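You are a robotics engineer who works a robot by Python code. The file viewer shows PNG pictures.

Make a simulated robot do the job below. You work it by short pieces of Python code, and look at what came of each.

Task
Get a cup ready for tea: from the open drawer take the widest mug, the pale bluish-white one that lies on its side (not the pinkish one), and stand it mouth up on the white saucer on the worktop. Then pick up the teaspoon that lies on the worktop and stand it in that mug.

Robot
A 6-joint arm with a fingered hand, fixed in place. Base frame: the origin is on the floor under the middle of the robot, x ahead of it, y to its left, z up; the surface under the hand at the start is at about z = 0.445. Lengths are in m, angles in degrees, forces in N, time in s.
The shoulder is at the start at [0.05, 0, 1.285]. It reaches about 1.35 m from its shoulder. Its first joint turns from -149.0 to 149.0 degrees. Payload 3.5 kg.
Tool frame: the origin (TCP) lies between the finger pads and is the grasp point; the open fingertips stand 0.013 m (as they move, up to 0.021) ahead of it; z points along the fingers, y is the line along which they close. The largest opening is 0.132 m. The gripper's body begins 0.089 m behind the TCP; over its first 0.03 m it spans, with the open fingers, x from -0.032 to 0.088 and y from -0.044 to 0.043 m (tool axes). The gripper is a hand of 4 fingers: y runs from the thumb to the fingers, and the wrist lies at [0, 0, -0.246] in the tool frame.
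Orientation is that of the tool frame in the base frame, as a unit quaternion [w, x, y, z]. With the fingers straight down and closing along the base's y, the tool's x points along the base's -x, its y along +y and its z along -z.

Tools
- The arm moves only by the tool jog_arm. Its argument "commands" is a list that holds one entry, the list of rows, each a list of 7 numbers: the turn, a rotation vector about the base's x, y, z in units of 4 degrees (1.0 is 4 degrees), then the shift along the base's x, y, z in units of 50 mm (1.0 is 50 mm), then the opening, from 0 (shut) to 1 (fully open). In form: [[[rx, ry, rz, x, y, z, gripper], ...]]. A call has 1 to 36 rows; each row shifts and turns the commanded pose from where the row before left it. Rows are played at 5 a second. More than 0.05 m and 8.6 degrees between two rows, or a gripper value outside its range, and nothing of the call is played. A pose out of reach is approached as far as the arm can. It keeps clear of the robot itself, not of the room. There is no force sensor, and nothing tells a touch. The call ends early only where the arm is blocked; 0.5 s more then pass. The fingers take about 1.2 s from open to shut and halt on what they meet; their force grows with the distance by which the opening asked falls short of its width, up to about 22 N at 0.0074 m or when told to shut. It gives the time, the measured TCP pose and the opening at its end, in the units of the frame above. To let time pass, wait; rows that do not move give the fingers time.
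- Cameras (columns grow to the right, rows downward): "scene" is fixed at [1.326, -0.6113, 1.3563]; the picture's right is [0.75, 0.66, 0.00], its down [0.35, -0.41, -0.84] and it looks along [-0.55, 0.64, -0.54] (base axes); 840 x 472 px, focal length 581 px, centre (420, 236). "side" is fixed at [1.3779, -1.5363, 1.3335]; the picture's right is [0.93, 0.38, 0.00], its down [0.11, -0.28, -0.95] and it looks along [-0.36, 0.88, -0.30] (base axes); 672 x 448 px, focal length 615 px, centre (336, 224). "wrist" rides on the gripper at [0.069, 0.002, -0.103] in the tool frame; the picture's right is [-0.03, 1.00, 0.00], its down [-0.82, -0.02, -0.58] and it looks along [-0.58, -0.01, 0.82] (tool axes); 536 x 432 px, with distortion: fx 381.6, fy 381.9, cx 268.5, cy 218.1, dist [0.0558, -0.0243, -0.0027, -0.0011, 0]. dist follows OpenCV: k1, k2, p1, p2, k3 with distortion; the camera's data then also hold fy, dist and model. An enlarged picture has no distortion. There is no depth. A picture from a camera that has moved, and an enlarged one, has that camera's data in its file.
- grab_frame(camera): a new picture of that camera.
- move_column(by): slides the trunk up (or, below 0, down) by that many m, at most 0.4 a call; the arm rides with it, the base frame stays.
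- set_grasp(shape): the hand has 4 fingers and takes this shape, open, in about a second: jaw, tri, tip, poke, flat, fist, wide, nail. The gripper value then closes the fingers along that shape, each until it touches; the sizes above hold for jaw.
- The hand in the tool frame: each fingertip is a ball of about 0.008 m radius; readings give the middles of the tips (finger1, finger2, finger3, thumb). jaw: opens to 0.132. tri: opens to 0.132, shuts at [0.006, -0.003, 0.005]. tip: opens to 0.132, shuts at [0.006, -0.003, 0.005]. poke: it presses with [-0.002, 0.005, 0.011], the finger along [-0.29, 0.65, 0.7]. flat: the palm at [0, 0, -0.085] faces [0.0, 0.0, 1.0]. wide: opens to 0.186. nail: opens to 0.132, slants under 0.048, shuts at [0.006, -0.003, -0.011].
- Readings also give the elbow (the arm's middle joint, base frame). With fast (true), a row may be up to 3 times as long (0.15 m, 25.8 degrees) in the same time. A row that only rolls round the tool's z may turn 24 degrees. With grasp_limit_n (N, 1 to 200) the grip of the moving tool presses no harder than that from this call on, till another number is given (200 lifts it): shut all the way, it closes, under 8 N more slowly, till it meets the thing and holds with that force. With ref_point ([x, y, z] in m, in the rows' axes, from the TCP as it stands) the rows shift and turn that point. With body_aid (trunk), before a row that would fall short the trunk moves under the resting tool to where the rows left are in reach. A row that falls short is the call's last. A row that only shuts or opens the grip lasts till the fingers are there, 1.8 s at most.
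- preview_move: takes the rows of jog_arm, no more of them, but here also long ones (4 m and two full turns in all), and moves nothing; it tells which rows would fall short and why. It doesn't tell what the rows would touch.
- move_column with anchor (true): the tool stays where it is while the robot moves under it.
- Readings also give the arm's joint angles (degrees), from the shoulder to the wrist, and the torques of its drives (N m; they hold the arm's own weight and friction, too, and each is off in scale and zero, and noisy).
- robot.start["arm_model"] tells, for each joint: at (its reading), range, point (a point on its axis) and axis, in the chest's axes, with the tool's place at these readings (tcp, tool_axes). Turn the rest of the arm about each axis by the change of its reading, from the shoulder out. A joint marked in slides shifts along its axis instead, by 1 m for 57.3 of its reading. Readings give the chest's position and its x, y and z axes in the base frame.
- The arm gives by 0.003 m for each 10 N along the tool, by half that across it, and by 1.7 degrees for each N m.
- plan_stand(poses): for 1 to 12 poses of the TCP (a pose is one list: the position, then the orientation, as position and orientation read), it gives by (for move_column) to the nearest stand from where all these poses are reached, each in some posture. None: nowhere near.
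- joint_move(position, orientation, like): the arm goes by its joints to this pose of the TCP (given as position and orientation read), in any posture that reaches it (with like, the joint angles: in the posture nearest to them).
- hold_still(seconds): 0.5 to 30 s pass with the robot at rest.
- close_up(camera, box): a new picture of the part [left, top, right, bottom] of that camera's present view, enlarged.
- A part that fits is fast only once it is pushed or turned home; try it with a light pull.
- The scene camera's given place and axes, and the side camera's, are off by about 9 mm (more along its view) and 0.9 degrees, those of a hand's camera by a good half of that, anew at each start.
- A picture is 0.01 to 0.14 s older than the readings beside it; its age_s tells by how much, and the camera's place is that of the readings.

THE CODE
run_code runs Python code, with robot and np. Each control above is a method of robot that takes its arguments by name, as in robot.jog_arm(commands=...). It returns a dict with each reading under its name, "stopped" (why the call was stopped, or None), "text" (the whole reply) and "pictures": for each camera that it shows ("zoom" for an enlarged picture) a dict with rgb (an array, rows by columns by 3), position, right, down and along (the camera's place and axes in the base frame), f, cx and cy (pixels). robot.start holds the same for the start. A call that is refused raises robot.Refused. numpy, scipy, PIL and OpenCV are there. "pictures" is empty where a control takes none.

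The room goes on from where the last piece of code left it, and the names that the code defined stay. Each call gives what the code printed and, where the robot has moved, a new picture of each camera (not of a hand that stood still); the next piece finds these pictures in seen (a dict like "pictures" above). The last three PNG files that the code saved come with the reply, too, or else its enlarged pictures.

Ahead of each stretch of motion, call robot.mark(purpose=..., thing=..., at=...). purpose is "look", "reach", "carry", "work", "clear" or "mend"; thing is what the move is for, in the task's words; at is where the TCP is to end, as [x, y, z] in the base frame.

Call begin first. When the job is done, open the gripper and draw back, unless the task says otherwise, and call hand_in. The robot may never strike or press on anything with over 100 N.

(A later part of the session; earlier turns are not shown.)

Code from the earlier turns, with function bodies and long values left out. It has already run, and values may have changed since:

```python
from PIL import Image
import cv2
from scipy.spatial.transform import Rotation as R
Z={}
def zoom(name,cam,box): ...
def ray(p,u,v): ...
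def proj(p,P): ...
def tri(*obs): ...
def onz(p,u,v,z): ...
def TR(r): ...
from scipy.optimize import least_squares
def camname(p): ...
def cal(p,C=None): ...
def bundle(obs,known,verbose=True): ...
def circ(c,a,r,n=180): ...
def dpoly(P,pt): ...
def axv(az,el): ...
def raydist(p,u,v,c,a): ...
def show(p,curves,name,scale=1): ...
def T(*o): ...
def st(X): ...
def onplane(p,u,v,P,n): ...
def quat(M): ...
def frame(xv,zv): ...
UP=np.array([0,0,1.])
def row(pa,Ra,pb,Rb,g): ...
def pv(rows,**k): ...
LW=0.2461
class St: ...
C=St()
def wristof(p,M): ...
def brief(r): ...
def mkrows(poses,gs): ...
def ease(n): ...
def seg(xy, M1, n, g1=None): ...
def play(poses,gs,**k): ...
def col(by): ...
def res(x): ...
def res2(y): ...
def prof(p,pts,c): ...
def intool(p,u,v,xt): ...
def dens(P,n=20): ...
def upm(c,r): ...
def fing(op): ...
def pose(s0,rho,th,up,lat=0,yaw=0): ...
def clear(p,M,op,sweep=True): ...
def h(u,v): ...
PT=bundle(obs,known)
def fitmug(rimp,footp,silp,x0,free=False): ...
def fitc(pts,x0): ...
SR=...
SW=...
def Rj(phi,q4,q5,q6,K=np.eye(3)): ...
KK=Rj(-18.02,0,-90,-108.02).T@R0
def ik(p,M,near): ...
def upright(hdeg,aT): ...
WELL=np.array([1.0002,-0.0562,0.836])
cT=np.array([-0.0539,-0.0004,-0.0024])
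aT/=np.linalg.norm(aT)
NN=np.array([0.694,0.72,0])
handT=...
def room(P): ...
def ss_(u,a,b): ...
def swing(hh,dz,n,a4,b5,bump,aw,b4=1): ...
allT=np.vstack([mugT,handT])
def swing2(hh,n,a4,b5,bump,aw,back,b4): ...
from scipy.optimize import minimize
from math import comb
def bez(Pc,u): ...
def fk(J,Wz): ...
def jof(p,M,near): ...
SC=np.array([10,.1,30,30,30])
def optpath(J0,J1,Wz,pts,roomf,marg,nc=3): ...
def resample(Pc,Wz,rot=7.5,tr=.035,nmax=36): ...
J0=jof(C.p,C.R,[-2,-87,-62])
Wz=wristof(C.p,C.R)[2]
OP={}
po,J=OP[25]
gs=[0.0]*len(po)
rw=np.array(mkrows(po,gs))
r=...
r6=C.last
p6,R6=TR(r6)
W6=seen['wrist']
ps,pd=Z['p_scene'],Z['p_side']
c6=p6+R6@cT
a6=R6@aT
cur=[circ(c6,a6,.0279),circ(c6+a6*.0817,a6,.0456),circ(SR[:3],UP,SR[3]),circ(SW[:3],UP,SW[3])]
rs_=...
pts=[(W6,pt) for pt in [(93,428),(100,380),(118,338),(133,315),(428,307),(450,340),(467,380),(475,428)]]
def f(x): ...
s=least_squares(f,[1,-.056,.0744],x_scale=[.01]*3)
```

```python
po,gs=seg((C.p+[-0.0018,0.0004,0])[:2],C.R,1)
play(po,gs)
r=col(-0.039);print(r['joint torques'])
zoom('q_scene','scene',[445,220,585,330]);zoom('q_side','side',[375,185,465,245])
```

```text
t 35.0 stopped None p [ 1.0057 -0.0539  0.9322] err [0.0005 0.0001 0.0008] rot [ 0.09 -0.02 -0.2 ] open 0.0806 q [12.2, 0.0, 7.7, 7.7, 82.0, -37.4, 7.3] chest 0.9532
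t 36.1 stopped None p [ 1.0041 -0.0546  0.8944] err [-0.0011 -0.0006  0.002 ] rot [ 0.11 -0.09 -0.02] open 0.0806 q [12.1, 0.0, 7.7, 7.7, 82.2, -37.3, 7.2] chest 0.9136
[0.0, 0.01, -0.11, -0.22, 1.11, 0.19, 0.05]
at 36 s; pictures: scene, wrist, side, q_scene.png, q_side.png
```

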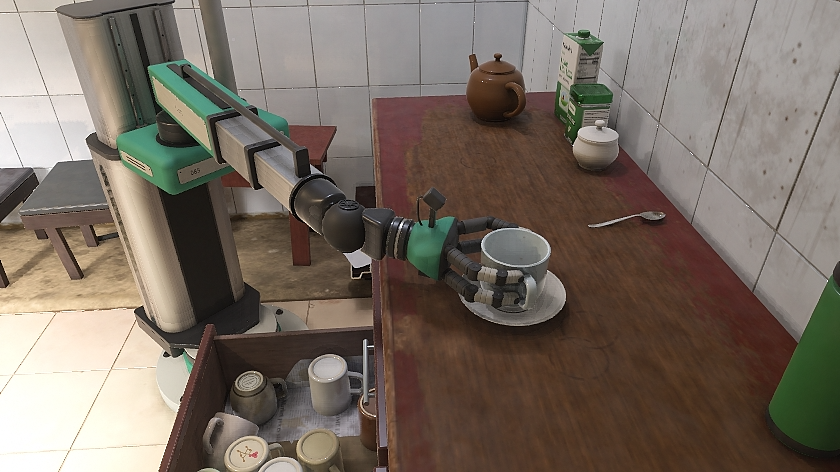

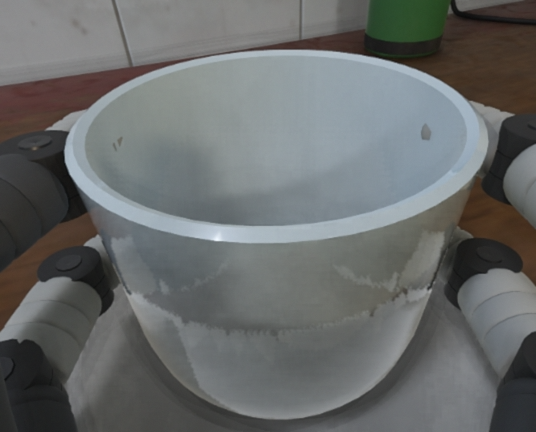

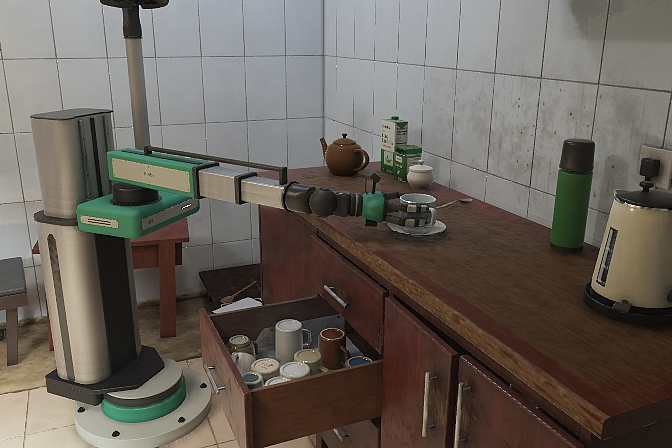

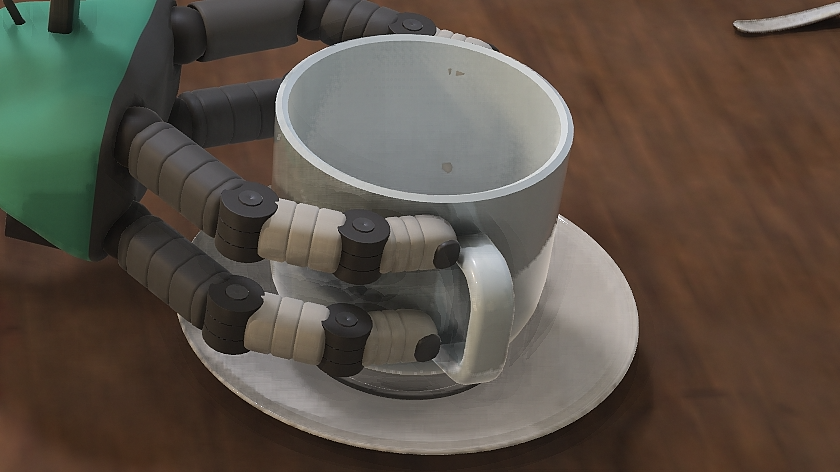

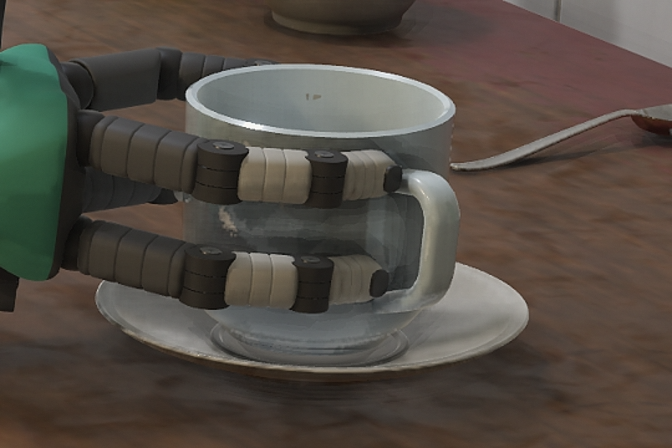

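```python
qs,qd=Z['q_scene'],Z['q_side']
rs_=[(qs,pt) for pt in [(275,105),(292,68),(340,42),(400,34),(470,42),(540,75),(573,128),(555,170),(510,195),(450,202),(390,196),(315,165)]]+[(qd,pt) for pt in [(185,94),(215,74),(290,64),(370,69),(435,87),(456,108),(420,130),(340,137),(260,129),(205,113)]]
RM=fitc(rs_,[1,-.056,.923,.0456]);print('foot z',RM[2]-.0817)
show(qs,[circ(RM[:3],UP,RM[3]),circ(RM[:3]-UP*.0817,UP,.0279),circ(SW[:3],UP,SW[3])],'f1');show(qd,[circ(RM[:3],UP,RM[3]),circ(RM[:3]-UP*.0817,UP,.0279),circ(SW[:3],UP,SW[3])],'f2')
```

```text
[ 1.0001 -0.0561  0.9235  0.046 ] [0.3 0.3 0.4 0.1 0.  0.5 0.5 0.4 0.8 0.1 0.2 0.6 0.1 0.2 0.4 0.2 0.4 0.1
 0.6 0.4 0.2 0.4]
foot z 0.8417993388467181
at 36 s; pictures: f1.png, f2.png
```

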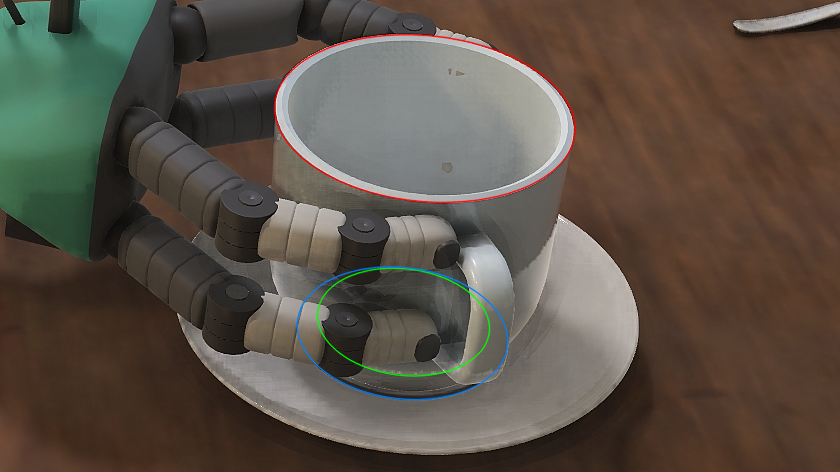

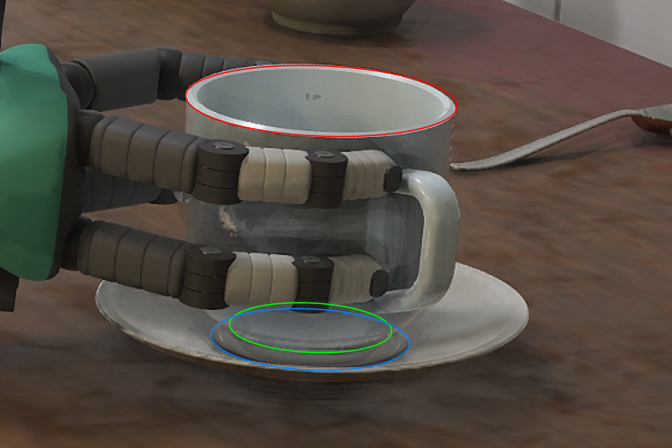

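```python
r=col(-0.006);print(r['joint torques'])
zoom('r_scene','scene',[445,220,585,330]);zoom('r_side','side',[375,185,465,245])
```

```text
t 36.8 stopped None p [ 1.0039 -0.0533  0.8893] err [-0.0013  0.0007  0.0029] rot [ 0.12 -0.51 -0.12] open 0.0806 q [12.1, 0.0, 7.7, 7.7, 82.7, -37.2, 6.6] chest 0.909
[0.12, 0.01, -0.15, -0.32, -0.59, -0.11, 0.12]
at 37 s; pictures: scene, wrist, side, r_scene.png, r_side.png
```

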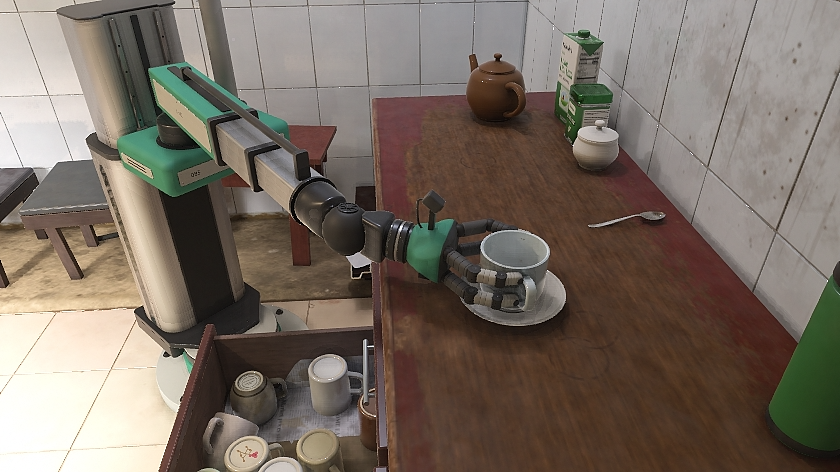

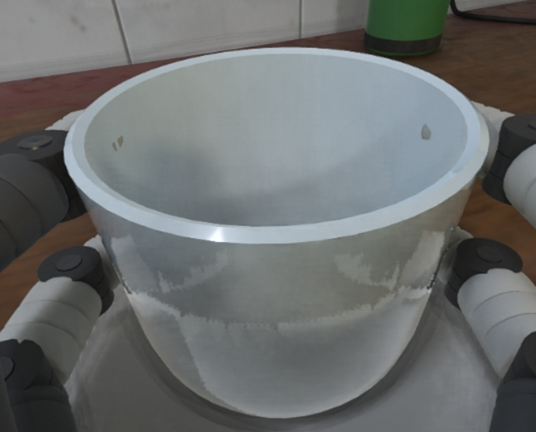

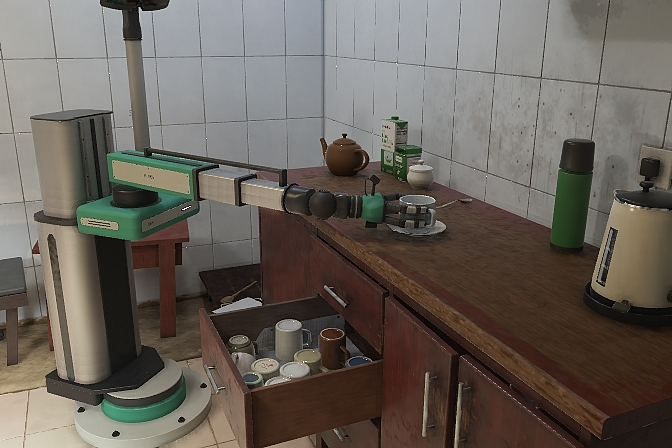

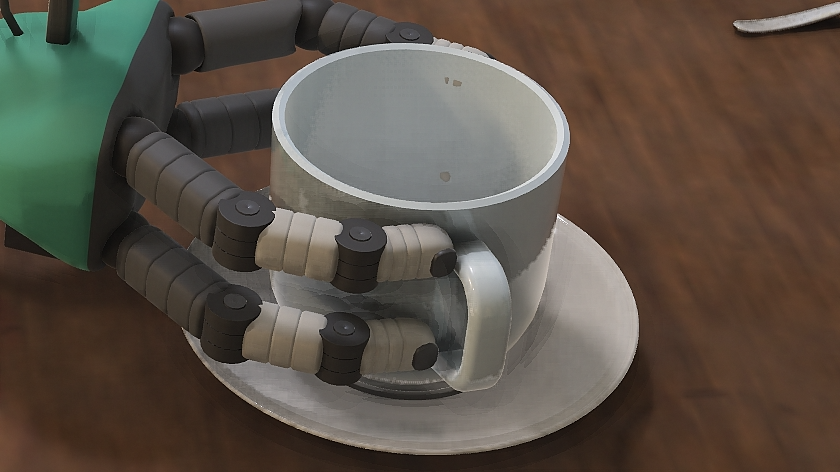

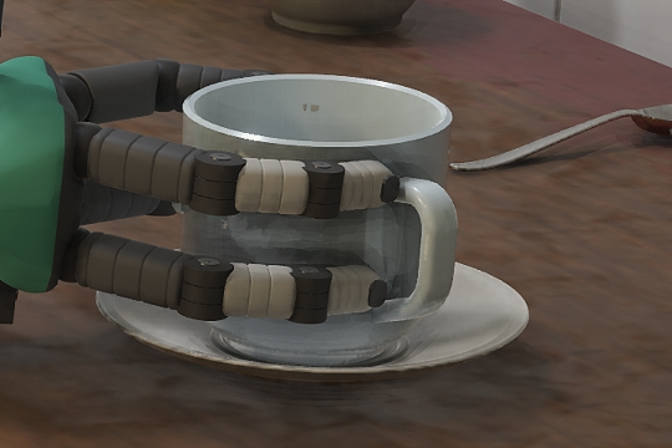

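```python
hv=axv(np.radians(25),0)
po,gs=seg((C.p-hv*0.035)[:2],C.R,4,0.86)
po=[(C.p.copy(),C.R.copy())]+po;gs=[0.82]+[0.83,0.85,0.86,0.86]
robot.mark(purpose='clear',thing='pale bluish-white mug',at=[float(v) for v in po[-1][0]+UP*0.24])
r=play(po,gs);print(r['fingertips'])
if r['opening']>0.1: r=col(0.24)
zoom('s_scene','scene',[445,210,585,330]);zoom('s_side','side',[375,185,485,245])
```

```text
t 39.3 stopped None p [ 0.9736 -0.0701  0.8866] err [ 0.0001 -0.0013  0.0002] rot [ 0.01 -0.03 -0.12] open 0.1123 q [13.8, 0.0, 6.9, 6.9, 82.4, -39.0, 6.8] chest 0.9073
[[0.0187, 0.065, 0.0055], [-0.0181, 0.0653, 0.0056], [-0.0181, -0.0645, 0.0053], [0.0184, -0.0641, 0.0048]]
t 42.6 stopped None p [ 0.9722 -0.0696  1.1268] err [-0.0013 -0.0008  0.0004] rot [ 0.05 -0.19 -0.12] open 0.1123 q [13.8, 0.0, 6.9, 6.9, 82.5, -39.0, 6.8] chest 1.1459
at 43 s; pictures: scene, wrist, side, s_scene.png, s_side.png
```

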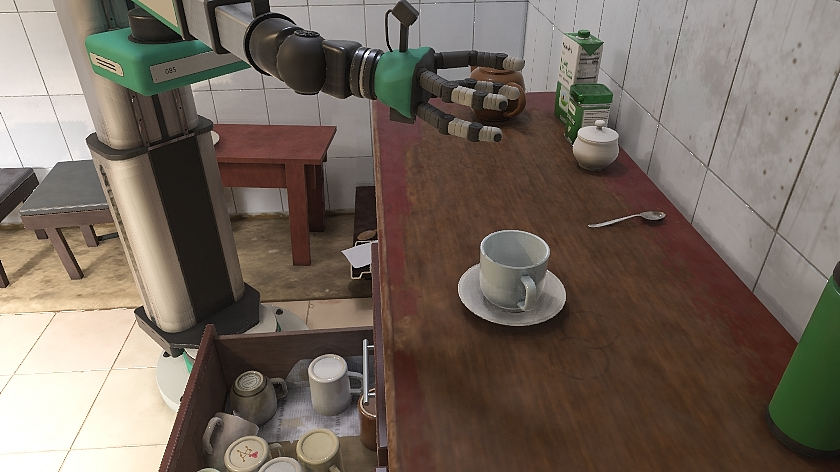

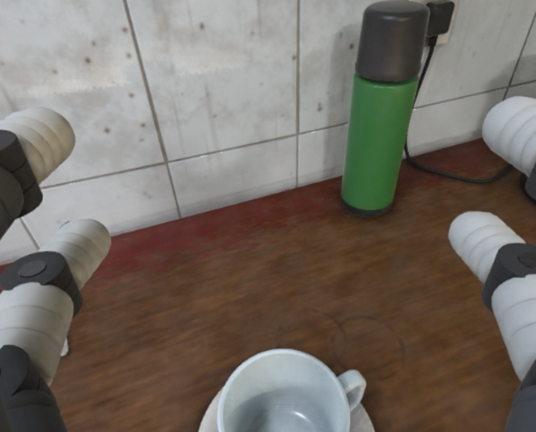

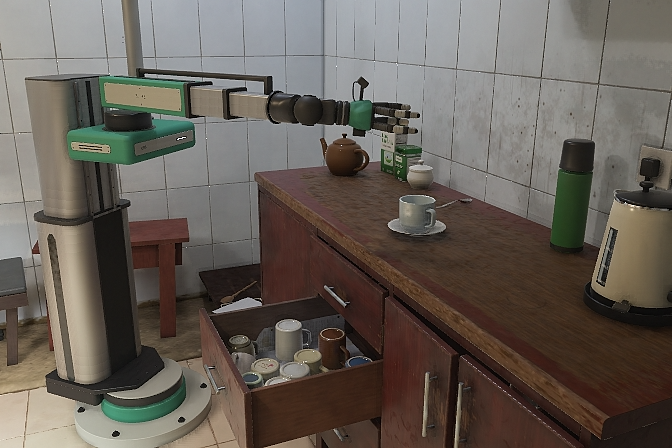

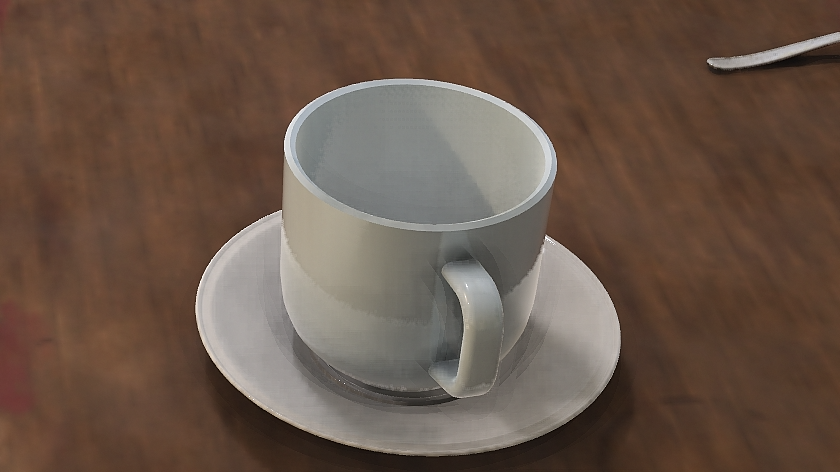

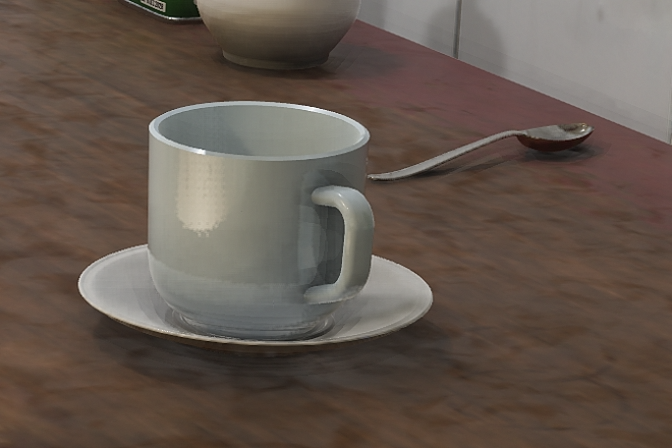

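```python
s1,s2_=Z['s_scene'],Z['s_side']
rp=[(s1,pt) for pt in [(284,147),(300,112),(345,87),(400,78),(460,86),(525,117),(557,168),(540,205),(495,227),(440,231),(380,223),(315,195)]]+[(s2_,pt) for pt in [(149,126),(175,109),(250,101),(310,106),(355,120),(370,137),(335,156),(275,160),(210,154),(165,141)]]
def f(x): return np.array([dpoly(proj(cal(p),circ(x[:3],np.array([x[3],x[4],1]),x[5],360)),np.array(pt))/p['f']*np.linalg.norm(x[:3]-p['position']) for p,pt in rp])*1000
s=least_squares(f,[1,-.056,.918,0,0,.046],x_scale=[.01,.01,.01,.1,.1,.01]);print(s.x,np.degrees(s.x[3:5]),f(s.x).round(1))
RIM=s.x[:3].copy()
bv=PT['sp_tip']-PT['sp_end'];bv[2]=0;bv/=np.linalg.norm(bv);print(np.degrees(np.arctan2(bv[1],bv[0])))
Rs=frame(bv,-UP);ps_=PT['sp_end']+bv*0.045
J0=jof(C.p,C.R,[82,-39,7]);J1=jof(ps_,Rs,[0,-90,50]);Wz=wristof(C.p,C.R)[2];print(J0,J1,Wz)
def room2(P):
    dr=np.linalg.norm(P[:,:2]-WELL[:2],axis=1)-.078;dz=P[:,2]-.92
    d2=np.where((dr>0)&(dz>0),np.hypot(dr,dz),np.maximum(dr,dz))
    dr=np.linalg.norm(P[:,:2]-[.885,.4255],axis=1)-.05;dz=P[:,2]-.92
    d3=np.where((dr>0)&(dz>0),np.hypot(dr,dz),np.maximum(dr,dz))
    return min(d2.min(),d3.min(),(P[:,2]-.83).min(),(1.0-P@NN).min())
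Pc,f_=optpath(J0,J1,Wz,handT,room2,.04);po,J=resample(Pc,Wz,tr=.03)
print(np.c_[J,[p for p,M in po],[room2(p+handT@M.T) for p,M in po]].round(3))
robot.mark(purpose='reach',thing='teaspoon',at=[float(ps_[0]),float(ps_[1]),0.835])
r=robot.set_grasp(shape='nail');C.g=1.0;brief(r);print(r['text'])
```

```text
[ 0.9995 -0.0565  0.9201  0.0098  0.0045  0.0458] [0.5609 0.2585] [0.1 0.3 0.2 0.2 0.1 0.7 0.1 0.7 0.5 0.5 0.7 0.1 0.5 0.1 0.3 0.6 0.2 0.3
 0.2 0.  0.1 0.1]
51.84240014765922
[-13.8149   0.7221  82.34   -39.0659   6.8528] [ 13.2837   0.9948   0.     -90.      51.4413] 1.1470988179132389
[[-13.525   0.725  80.961 -39.79    7.523   0.976  -0.063   1.122   0.167]
 [-12.933   0.732  78.223 -41.243   8.871   0.979  -0.05    1.114   0.16 ]
 [-12.009   0.743  74.16  -43.439  10.911   0.985  -0.032   1.101   0.151]
 [-10.871   0.755  69.465 -46.034  13.326   0.991  -0.012   1.085   0.136]
 [ -9.662   0.769  64.79  -48.679  15.784   0.996   0.009   1.068   0.119]
 [ -8.372   0.783  60.104 -51.388  18.296   1.      0.029   1.051   0.102]
 [ -6.989   0.797  55.368 -54.183  20.875   1.004   0.048   1.034   0.085]
 [ -5.499   0.813  50.539 -57.087  23.537   1.008   0.068   1.016   0.067]
 [ -3.883   0.83   45.56  -60.135  26.305   1.011   0.088   0.998   0.055]
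 [ -2.116   0.848  40.361 -63.371  29.212   1.013   0.107   0.979   0.054]
 [ -0.158   0.868  34.84  -66.862  32.305   1.015   0.127   0.961   0.056]
 [  1.936   0.888  29.142 -70.519  35.491   1.016   0.146   0.944   0.066]
 [  4.076   0.909  23.483 -74.202  38.64    1.017   0.163   0.93    0.074]
 [  6.248   0.93   17.859 -77.909  41.749   1.017   0.18    0.918   0.064]
 [  8.437   0.95   12.27  -81.64   44.812   1.018   0.196   0.909   0.059]
 [ 10.385   0.968   7.335 -84.974  47.495   1.018   0.209   0.904   0.057]
 [ 11.839   0.982   3.656 -87.483  49.48    1.018   0.219   0.902   0.051]
 [ 12.804   0.99    1.216 -89.16   50.79    1.018   0.225   0.901   0.04 ]
 [ 13.284   0.995   0.    -90.     51.441   1.018   0.229   0.901   0.035]]
t 43.5 stopped None p [ 0.9723 -0.0697  1.1269] err [-0.0012 -0.0009  0.0005] rot [ 0.11 -0.09 -0.02] open 0.1304 q [13.8, 0.0, 6.9, 6.9, 82.6, -39.0, 6.7] chest 1.1459
time_s: 43.5
position: [0.9723, -0.0697, 1.1269]
orientation: [-0.152, 0.719, 0.153, 0.66]
opening: 0.1304
shape: nail
fingertips: [[0.0178, 0.074, 0.0047], [-0.0168, 0.0747, 0.0051], [-0.0186, -0.0737, 0.0044], [0.0187, -0.0739, 0.0043]]
joint angles: [13.8, 0.0, 6.9, 6.9, 82.6, -39.0, 6.7]
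joint torques: [-0.1, 0.01, 0.12, 0.18, 0.75, 0.1, 0.01]
elbow: [0.6546, -0.1502, 1.1472]
trunk travel left (down, up): [-0.813, 0.157]
chest position: [-0.0002, -0.001, 1.1459]
chest axes: [[1.0, 0.0, 0.0], [0.0, 1.0, 0.0], [0.0, 0.0, 1.0]]
at 43 s; pictures: scene, wrist, side
```

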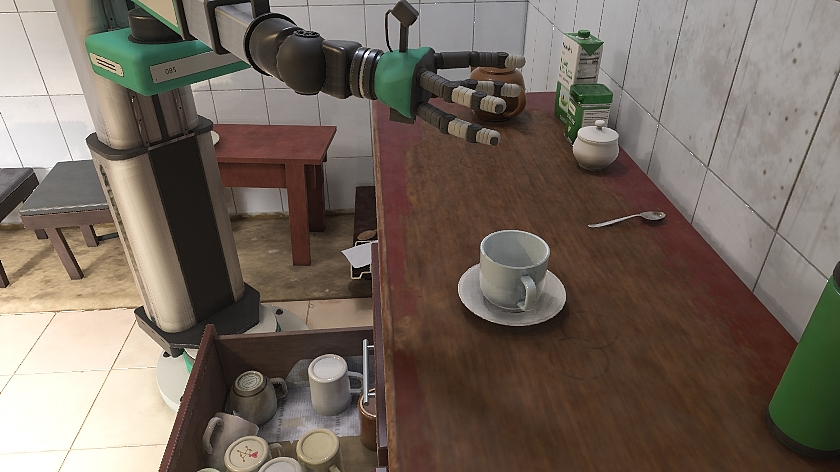

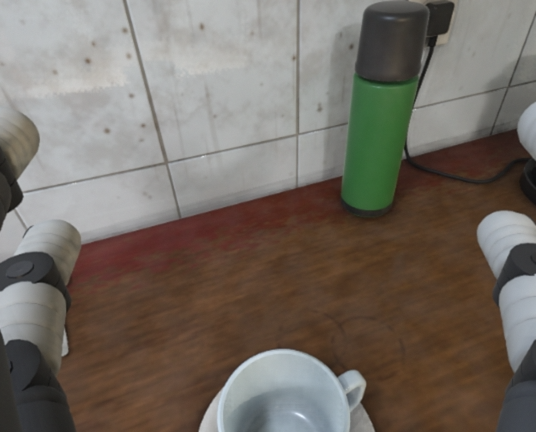

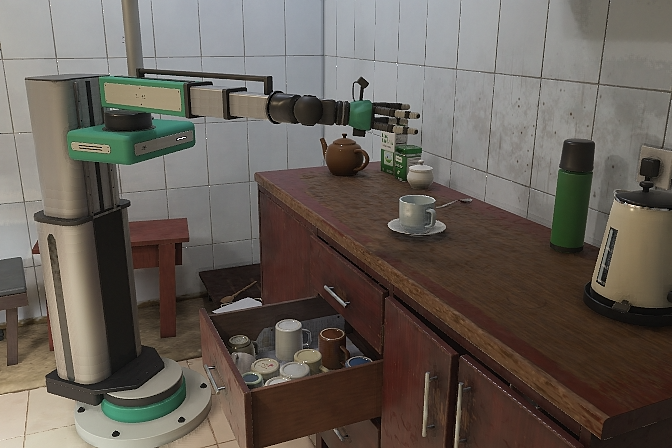

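```python
gs=list(1+(0.17-1)*ss_(np.arange(1,len(po)+1)/len(po),0,.8))
r=pv(mkrows(po,gs))
if 'every row' in r['text']:
    r=play(po,gs);print(r['fingertips'])
    zoom('t_scene','scene',[545,125,705,245]);zoom('t_side','side',[400,140,505,215])
```

```text
every row is in reach
t 47.5 stopped None p [1.0176 0.2285 0.9014] err [-0.0006 -0.0001  0.0004] rot [-0.21 -0.1  -0.04] open 0.0211 q [-13.3, 0.0, 14.7, 14.7, -0.1, -89.9, 51.6] chest 1.1477
[[0.0179, 0.019, -0.0112], [-0.0173, 0.019, -0.0108], [-0.0181, -0.0192, -0.011], [0.018, -0.0191, -0.0114]]
at 48 s; pictures: scene, wrist, side, t_scene.png, t_side.png
```

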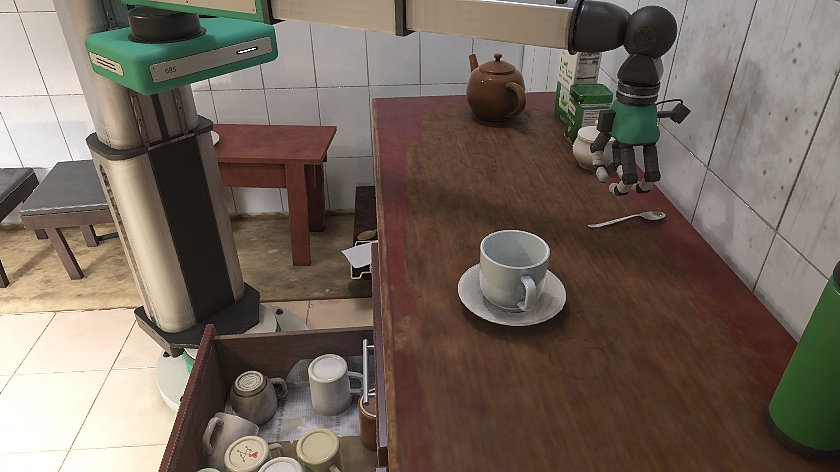

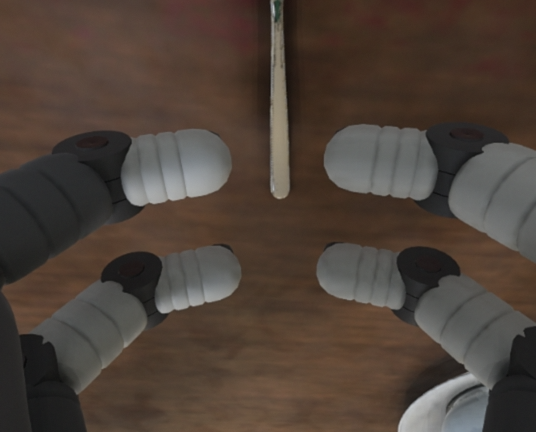

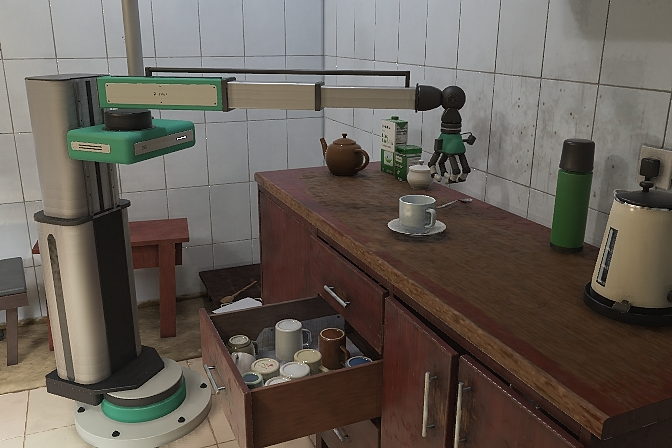

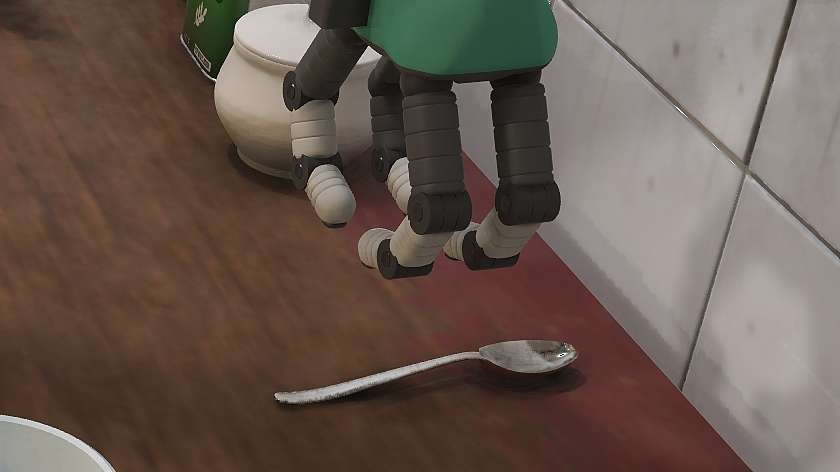

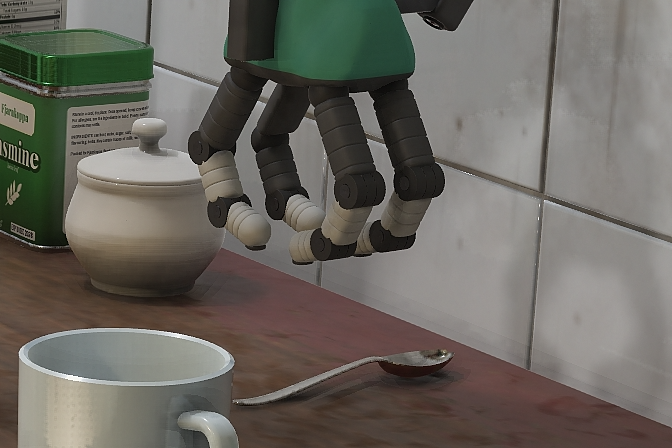

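```python
r7=C.last;p7,R7=TR(r7);W7=seen['wrist'];ts,td=Z['t_scene'],Z['t_side']
tw=zoom('t_w','wrist',[160,0,400,220])
ft7=np.array([[.0179,.019,-.0111],[-.0179,.019,-.0111],[-.0179,-.019,-.0111],[.0179,-.019,-.0111]]);tips7=p7+ft7@R7.T
cur=[t[None] for t in tips7]+[PT['sp_end'][None],PT['sp_neck'][None]]
show(ts,cur,'f1');show(td,cur,'f2');show(tw,cur,'f3')
```

```text
at 48 s; pictures: f1.png, f2.png, f3.png
```

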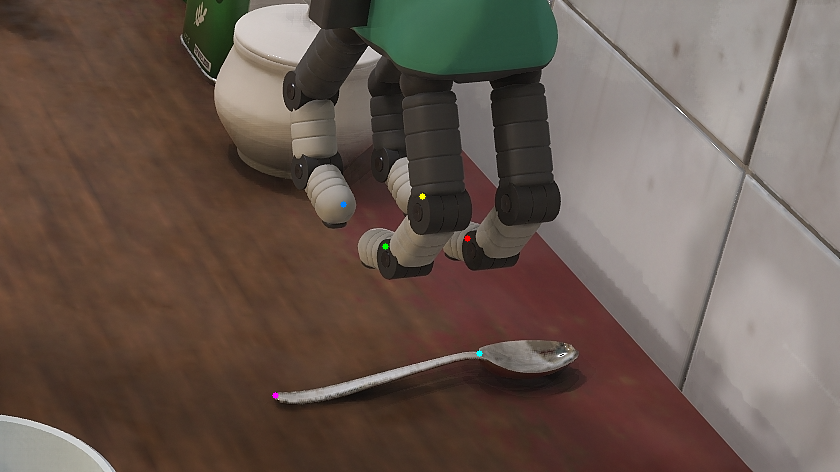

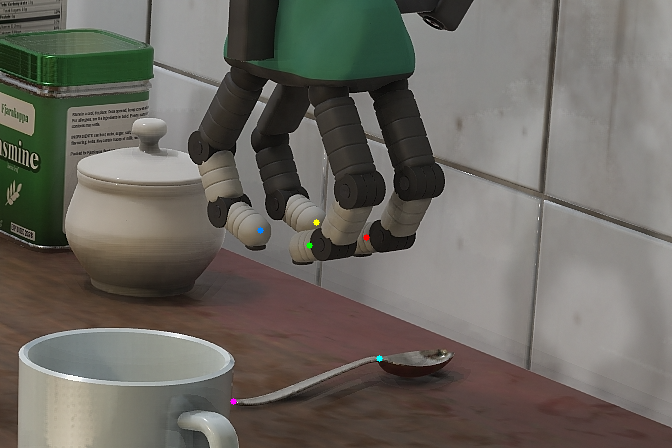

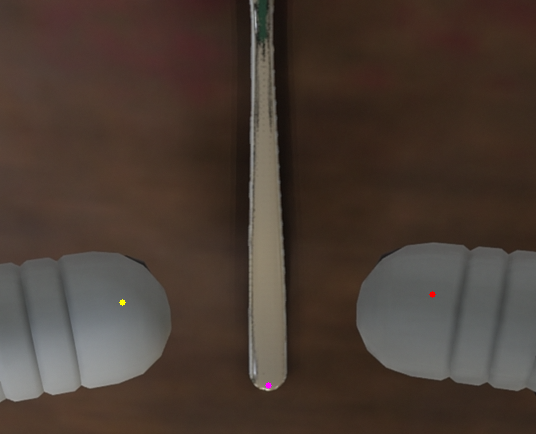

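```python
E=PT['sp_end'].copy();nb=np.array([bv[1],-bv[0],0])
def sp(X): return np.array([(X-E)@bv,(X-E)@nb,X[2]])
a1,a2=Z['a_spoon_scene'],Z['a_spoon_side']
for pt in [(169,276),(200,278),(240,272),(280,263),(320,251),(360,240),(400,229),(440,218),(465,213),(481,212),(550,212),(632,209)]: print('scene',pt,sp(onplane(a1,*pt,E,nb)))
for pt in [(333,162),(350,162),(370,157),(400,146),(430,134),(460,122),(478,120),(520,137),(551,117)]: print('side',pt,sp(onplane(a2,*pt,E,nb)))
for pt,z in [((249,370),.833),((287,370),.833),((249,250),.834),((285,250),.834),((249,130),.837),((279,130),.837),((250,10),.84),((274,10),.84)]: print('wrist',sp(onz(cal(tw),*pt,z)))
print('tips',[sp(t) for t in tips7])
for nm,o in {'f3':((ts,335,207),(td,253,231))}.items(): print(nm,sp(T(*o)[0]))
print(sp(onplane(td,254,251,tips7[2],nb)),sp(onplane(ts,336,229,tips7[2],nb)))
```

```text
scene (169, 276) [ 0.     -0.      0.8328]
scene (200, 278) [ 0.0097 -0.      0.8309]
scene (240, 272) [ 0.0217 -0.      0.8314]
scene (280, 263) [ 0.0335 -0.      0.833 ]
scene (320, 251) [0.0452 0.     0.8355]
scene (360, 240) [ 0.057  -0.      0.8378]
scene (400, 229) [ 0.0687 -0.      0.84  ]
scene (440, 218) [0.0805 0.     0.8422]
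scene (465, 213) [ 0.088 -0.     0.843]
scene (481, 212) [0.093  0.     0.8427]
scene (550, 212) [ 0.1149 -0.      0.8401]
scene (632, 209) [ 0.1409 -0.      0.838 ]
side (333, 162) [ 0.0006 -0.      0.8328]
side (350, 162) [ 0.0113 -0.      0.8313]
side (370, 157) [ 0.0239 -0.      0.8321]
side (400, 146) [0.0427 0.     0.8352]
side (430, 134) [ 0.0617 -0.      0.8389]
side (460, 122) [ 0.0808 -0.      0.8426]
side (478, 120) [ 0.0926 -0.      0.8421]
side (520, 137) [ 0.1214 -0.      0.8293]
side (551, 117) [ 0.1414 -0.      0.8372]
wrist [ 0.0047 -0.0048  0.833 ]
wrist [0.0044 0.0048 0.833 ]
wrist [ 0.0367 -0.004   0.834 ]
wrist [0.0365 0.0041 0.834 ]
wrist [ 0.0635 -0.0033  0.837 ]
wrist [0.0633 0.0027 0.837 ]
wrist [ 0.0852 -0.0026  0.84  ]
wrist [0.0851 0.0017 0.84  ]
tips [array([0.0625, 0.0186, 0.9125]), array([0.0267, 0.0185, 0.9126]), array([ 0.0267, -0.0195,  0.9125]), array([ 0.0625, -0.0194,  0.9124])]
f3 [ 0.0221 -0.0187  0.9125]
[ 0.0236 -0.0195  0.9022] [ 0.0253 -0.0195  0.901 ]
at 48 s; pictures: none, as the robot has not moved
```

```python
tg=C.p-bv*0.006+nb*0.001
robot.mark(purpose='reach',thing='teaspoon',at=[float(tg[0]),float(tg[1]),0.828])
po,gs=seg(tg[:2],C.R,2,0.155)
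play(po,gs)
r=col(-0.068);print(r['fingertips'],r['joint torques'])
zoom('u_scene','scene',[560,165,690,245]);zoom('u_side','side',[415,165,490,215])
```

```text
t 48.2 stopped None p [1.0143 0.223  0.9019] err [-0.001  -0.0002  0.0009] rot [-0.    0.   -0.04] open 0.0212 q [-13.0, 0.0, 14.6, 14.6, 0.0, -89.8, 51.3] chest 1.1477
t 49.5 stopped None p [1.0155 0.2234 0.834 ] err [0.0002 0.0002 0.001 ] rot [-0.    0.   -0.04] open 0.0212 q [-13.0, 0.0, 14.6, 14.6, 0.0, -89.8, 51.3] chest 1.08
[[0.0182, 0.0183, -0.0112], [-0.0178, 0.0169, -0.0113], [-0.0182, -0.0191, -0.0109], [0.0184, -0.0176, -0.0105]] [0.15, 0.01, 0.25, 0.03, 0.08, 0.04, -0.01]
at 49 s; pictures: scene, wrist, side, u_scene.png, u_side.png
```

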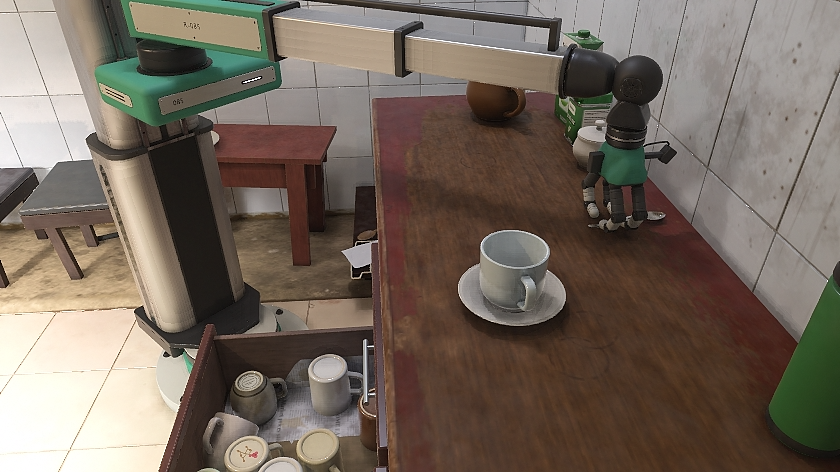

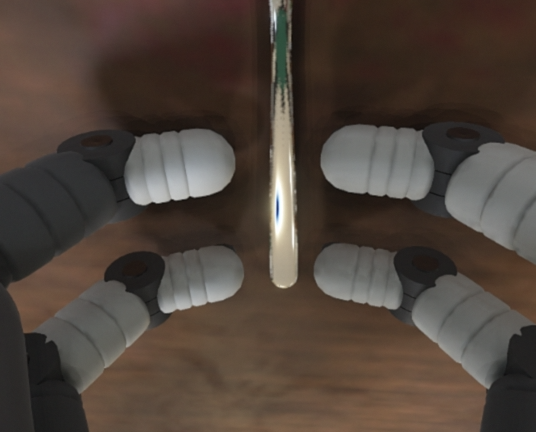

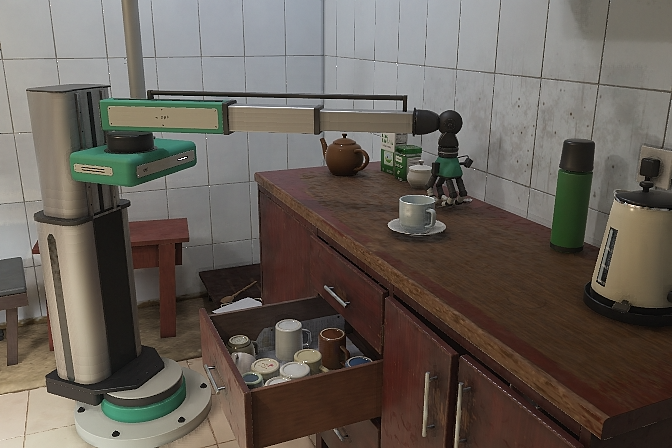

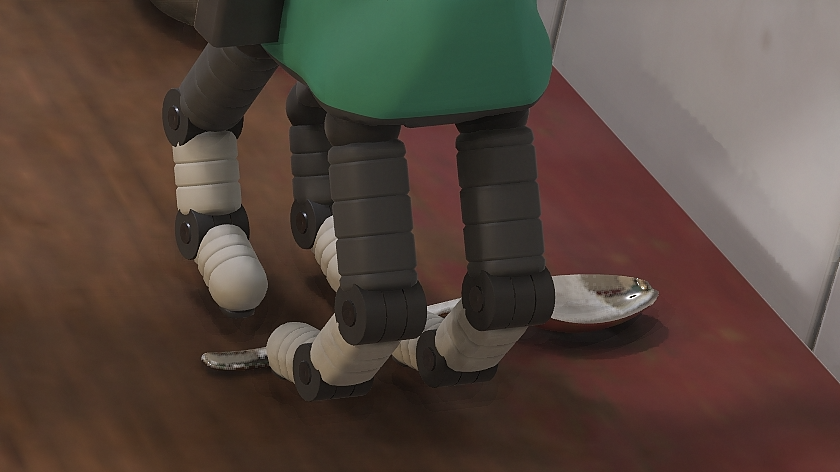

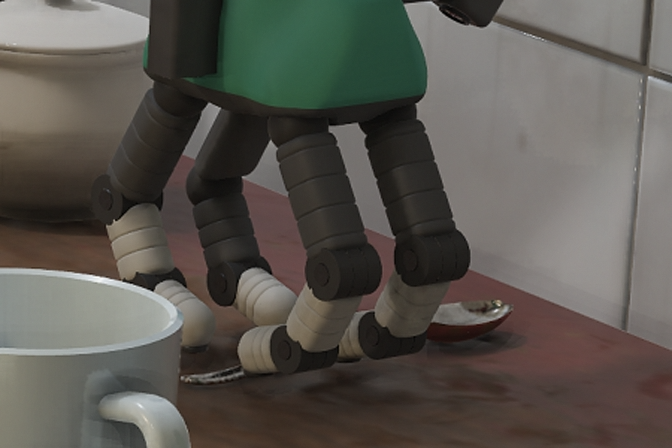

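```python
r=col(-0.0065);print(r['fingertips'],r['joint torques'])
zoom('v_scene','scene',[560,165,690,245]);zoom('v_side','side',[415,165,490,215])
p8,R8=TR(r);print('wrist z',wristof(p8,R8)[2])
```

```text
t 50.1 stopped None p [1.0155 0.2235 0.8264] err [ 0.0002  0.0003 -0.0001] rot [-0.    0.   -0.04] open 0.0217 q [-13.0, 0.0, 14.6, 14.6, 0.0, -89.8, 51.3] chest 1.0741
[[0.0182, 0.0183, -0.0112], [-0.0178, 0.0169, -0.0113], [-0.0182, -0.0191, -0.0109], [0.0184, -0.0176, -0.0105]] [-0.06, 0.03, 0.01, -0.44, 0.03, -0.02, 0.0]
wrist z 1.0725
at 50 s; pictures: scene, wrist, side, v_scene.png, v_side.png
```

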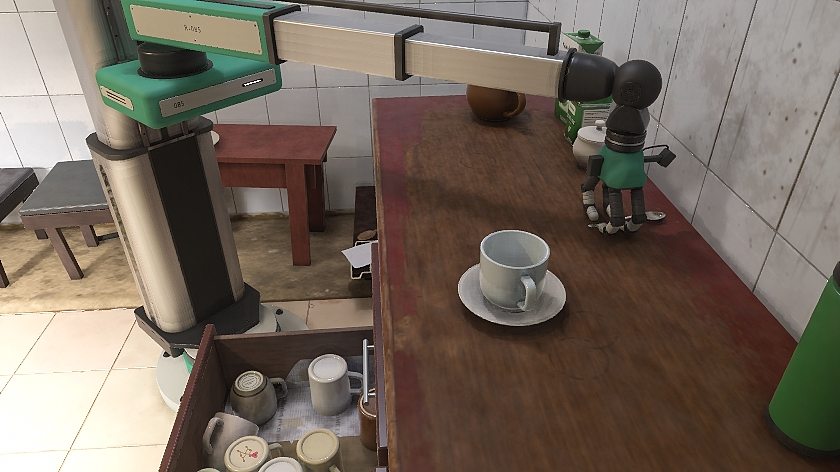

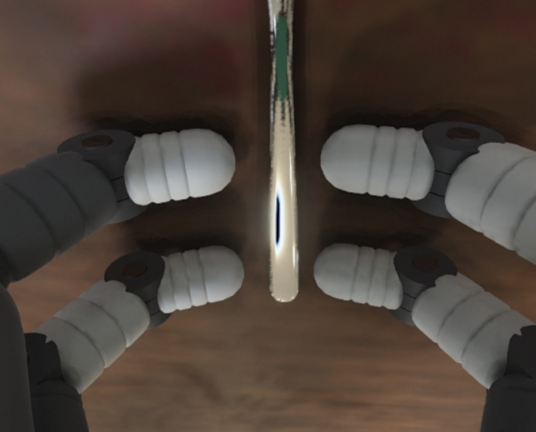

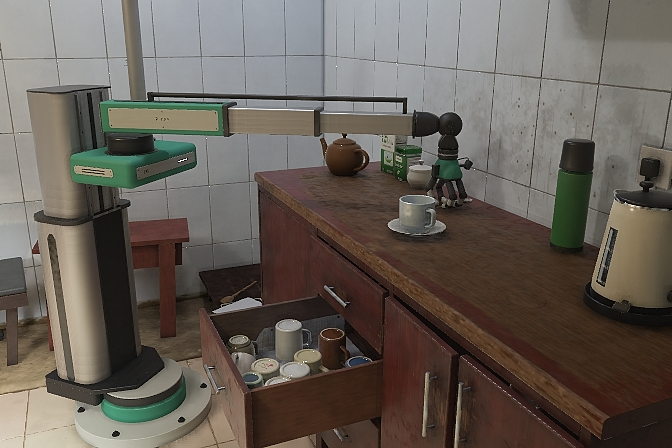

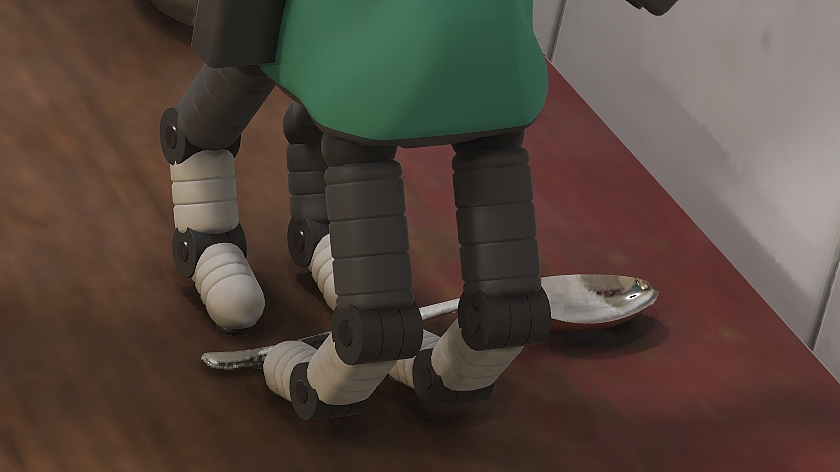

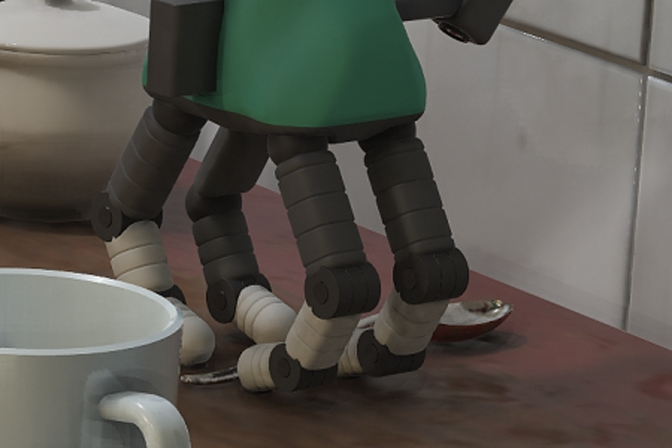

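```python
def crop(p,b,k=4,g=.5):
    a=p['rgb'][b[1]:b[3],b[0]:b[2]].astype(float)/255
    return cv2.resize((255*a**g).astype(np.uint8),None,fx=k,fy=k,interpolation=cv2.INTER_CUBIC)
A=np.hstack([crop(Z['u_scene'],(170,250,330,400)),crop(Z['v_scene'],(170,268,330,418))])
B=np.hstack([crop(Z['u_side'],(165,290,325,400)),crop(Z['v_side'],(165,309,325,419))])
Image.fromarray(np.vstack([A,B])).save('f1.png')
W8=seen['wrist']
X,e=T((W8,284,301),(Z['a_spoon_scene'],169,276),(tw,268,390));print(sp(X),e,R8.T@(X-p8))
```

```text
[-0.0006  0.0006  0.8334] [0.0006, 0.0003, 0.0008] [-0.04   -0.0004 -0.007 ]
at 50 s; pictures: f1.png
```

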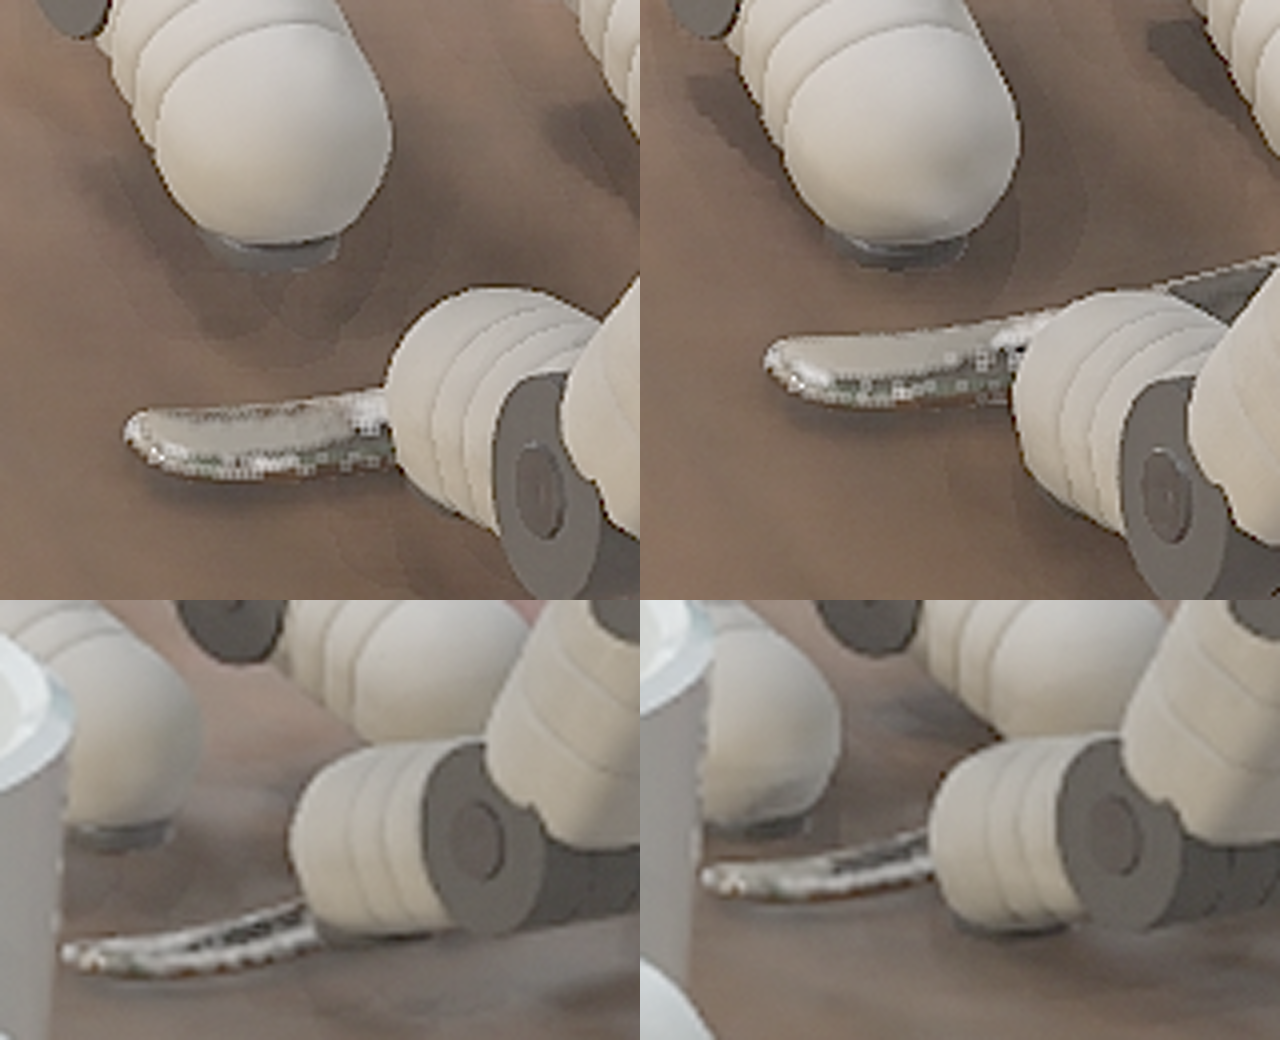

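```python
r=play([(C.p.copy(),C.R.copy())],[0.0],grasp_limit_n=5);print(r['fingertips'],r['joint torques'])
zoom('w_scene','scene',[560,165,690,245]);zoom('w_side','side',[415,165,490,215])
```

```text
t 51.4 stopped None p [1.0153 0.2235 0.8268] err [0.     0.0003 0.0003] rot [-0.1  -0.05 -0.04] open 0.0041 q [-13.0, 0.0, 14.6, 14.6, -0.1, -89.9, 51.3] chest 1.0744
[[0.0178, 0.0079, -0.0106], [-0.0171, 0.0093, -0.0112], [-0.0183, -0.01, -0.0101], [0.0177, -0.0109, -0.0105]] [-0.03, 0.02, 0.06, -0.09, -0.01, -0.02, -0.02]
at 51 s; pictures: scene, wrist, side, w_scene.png, w_side.png
```

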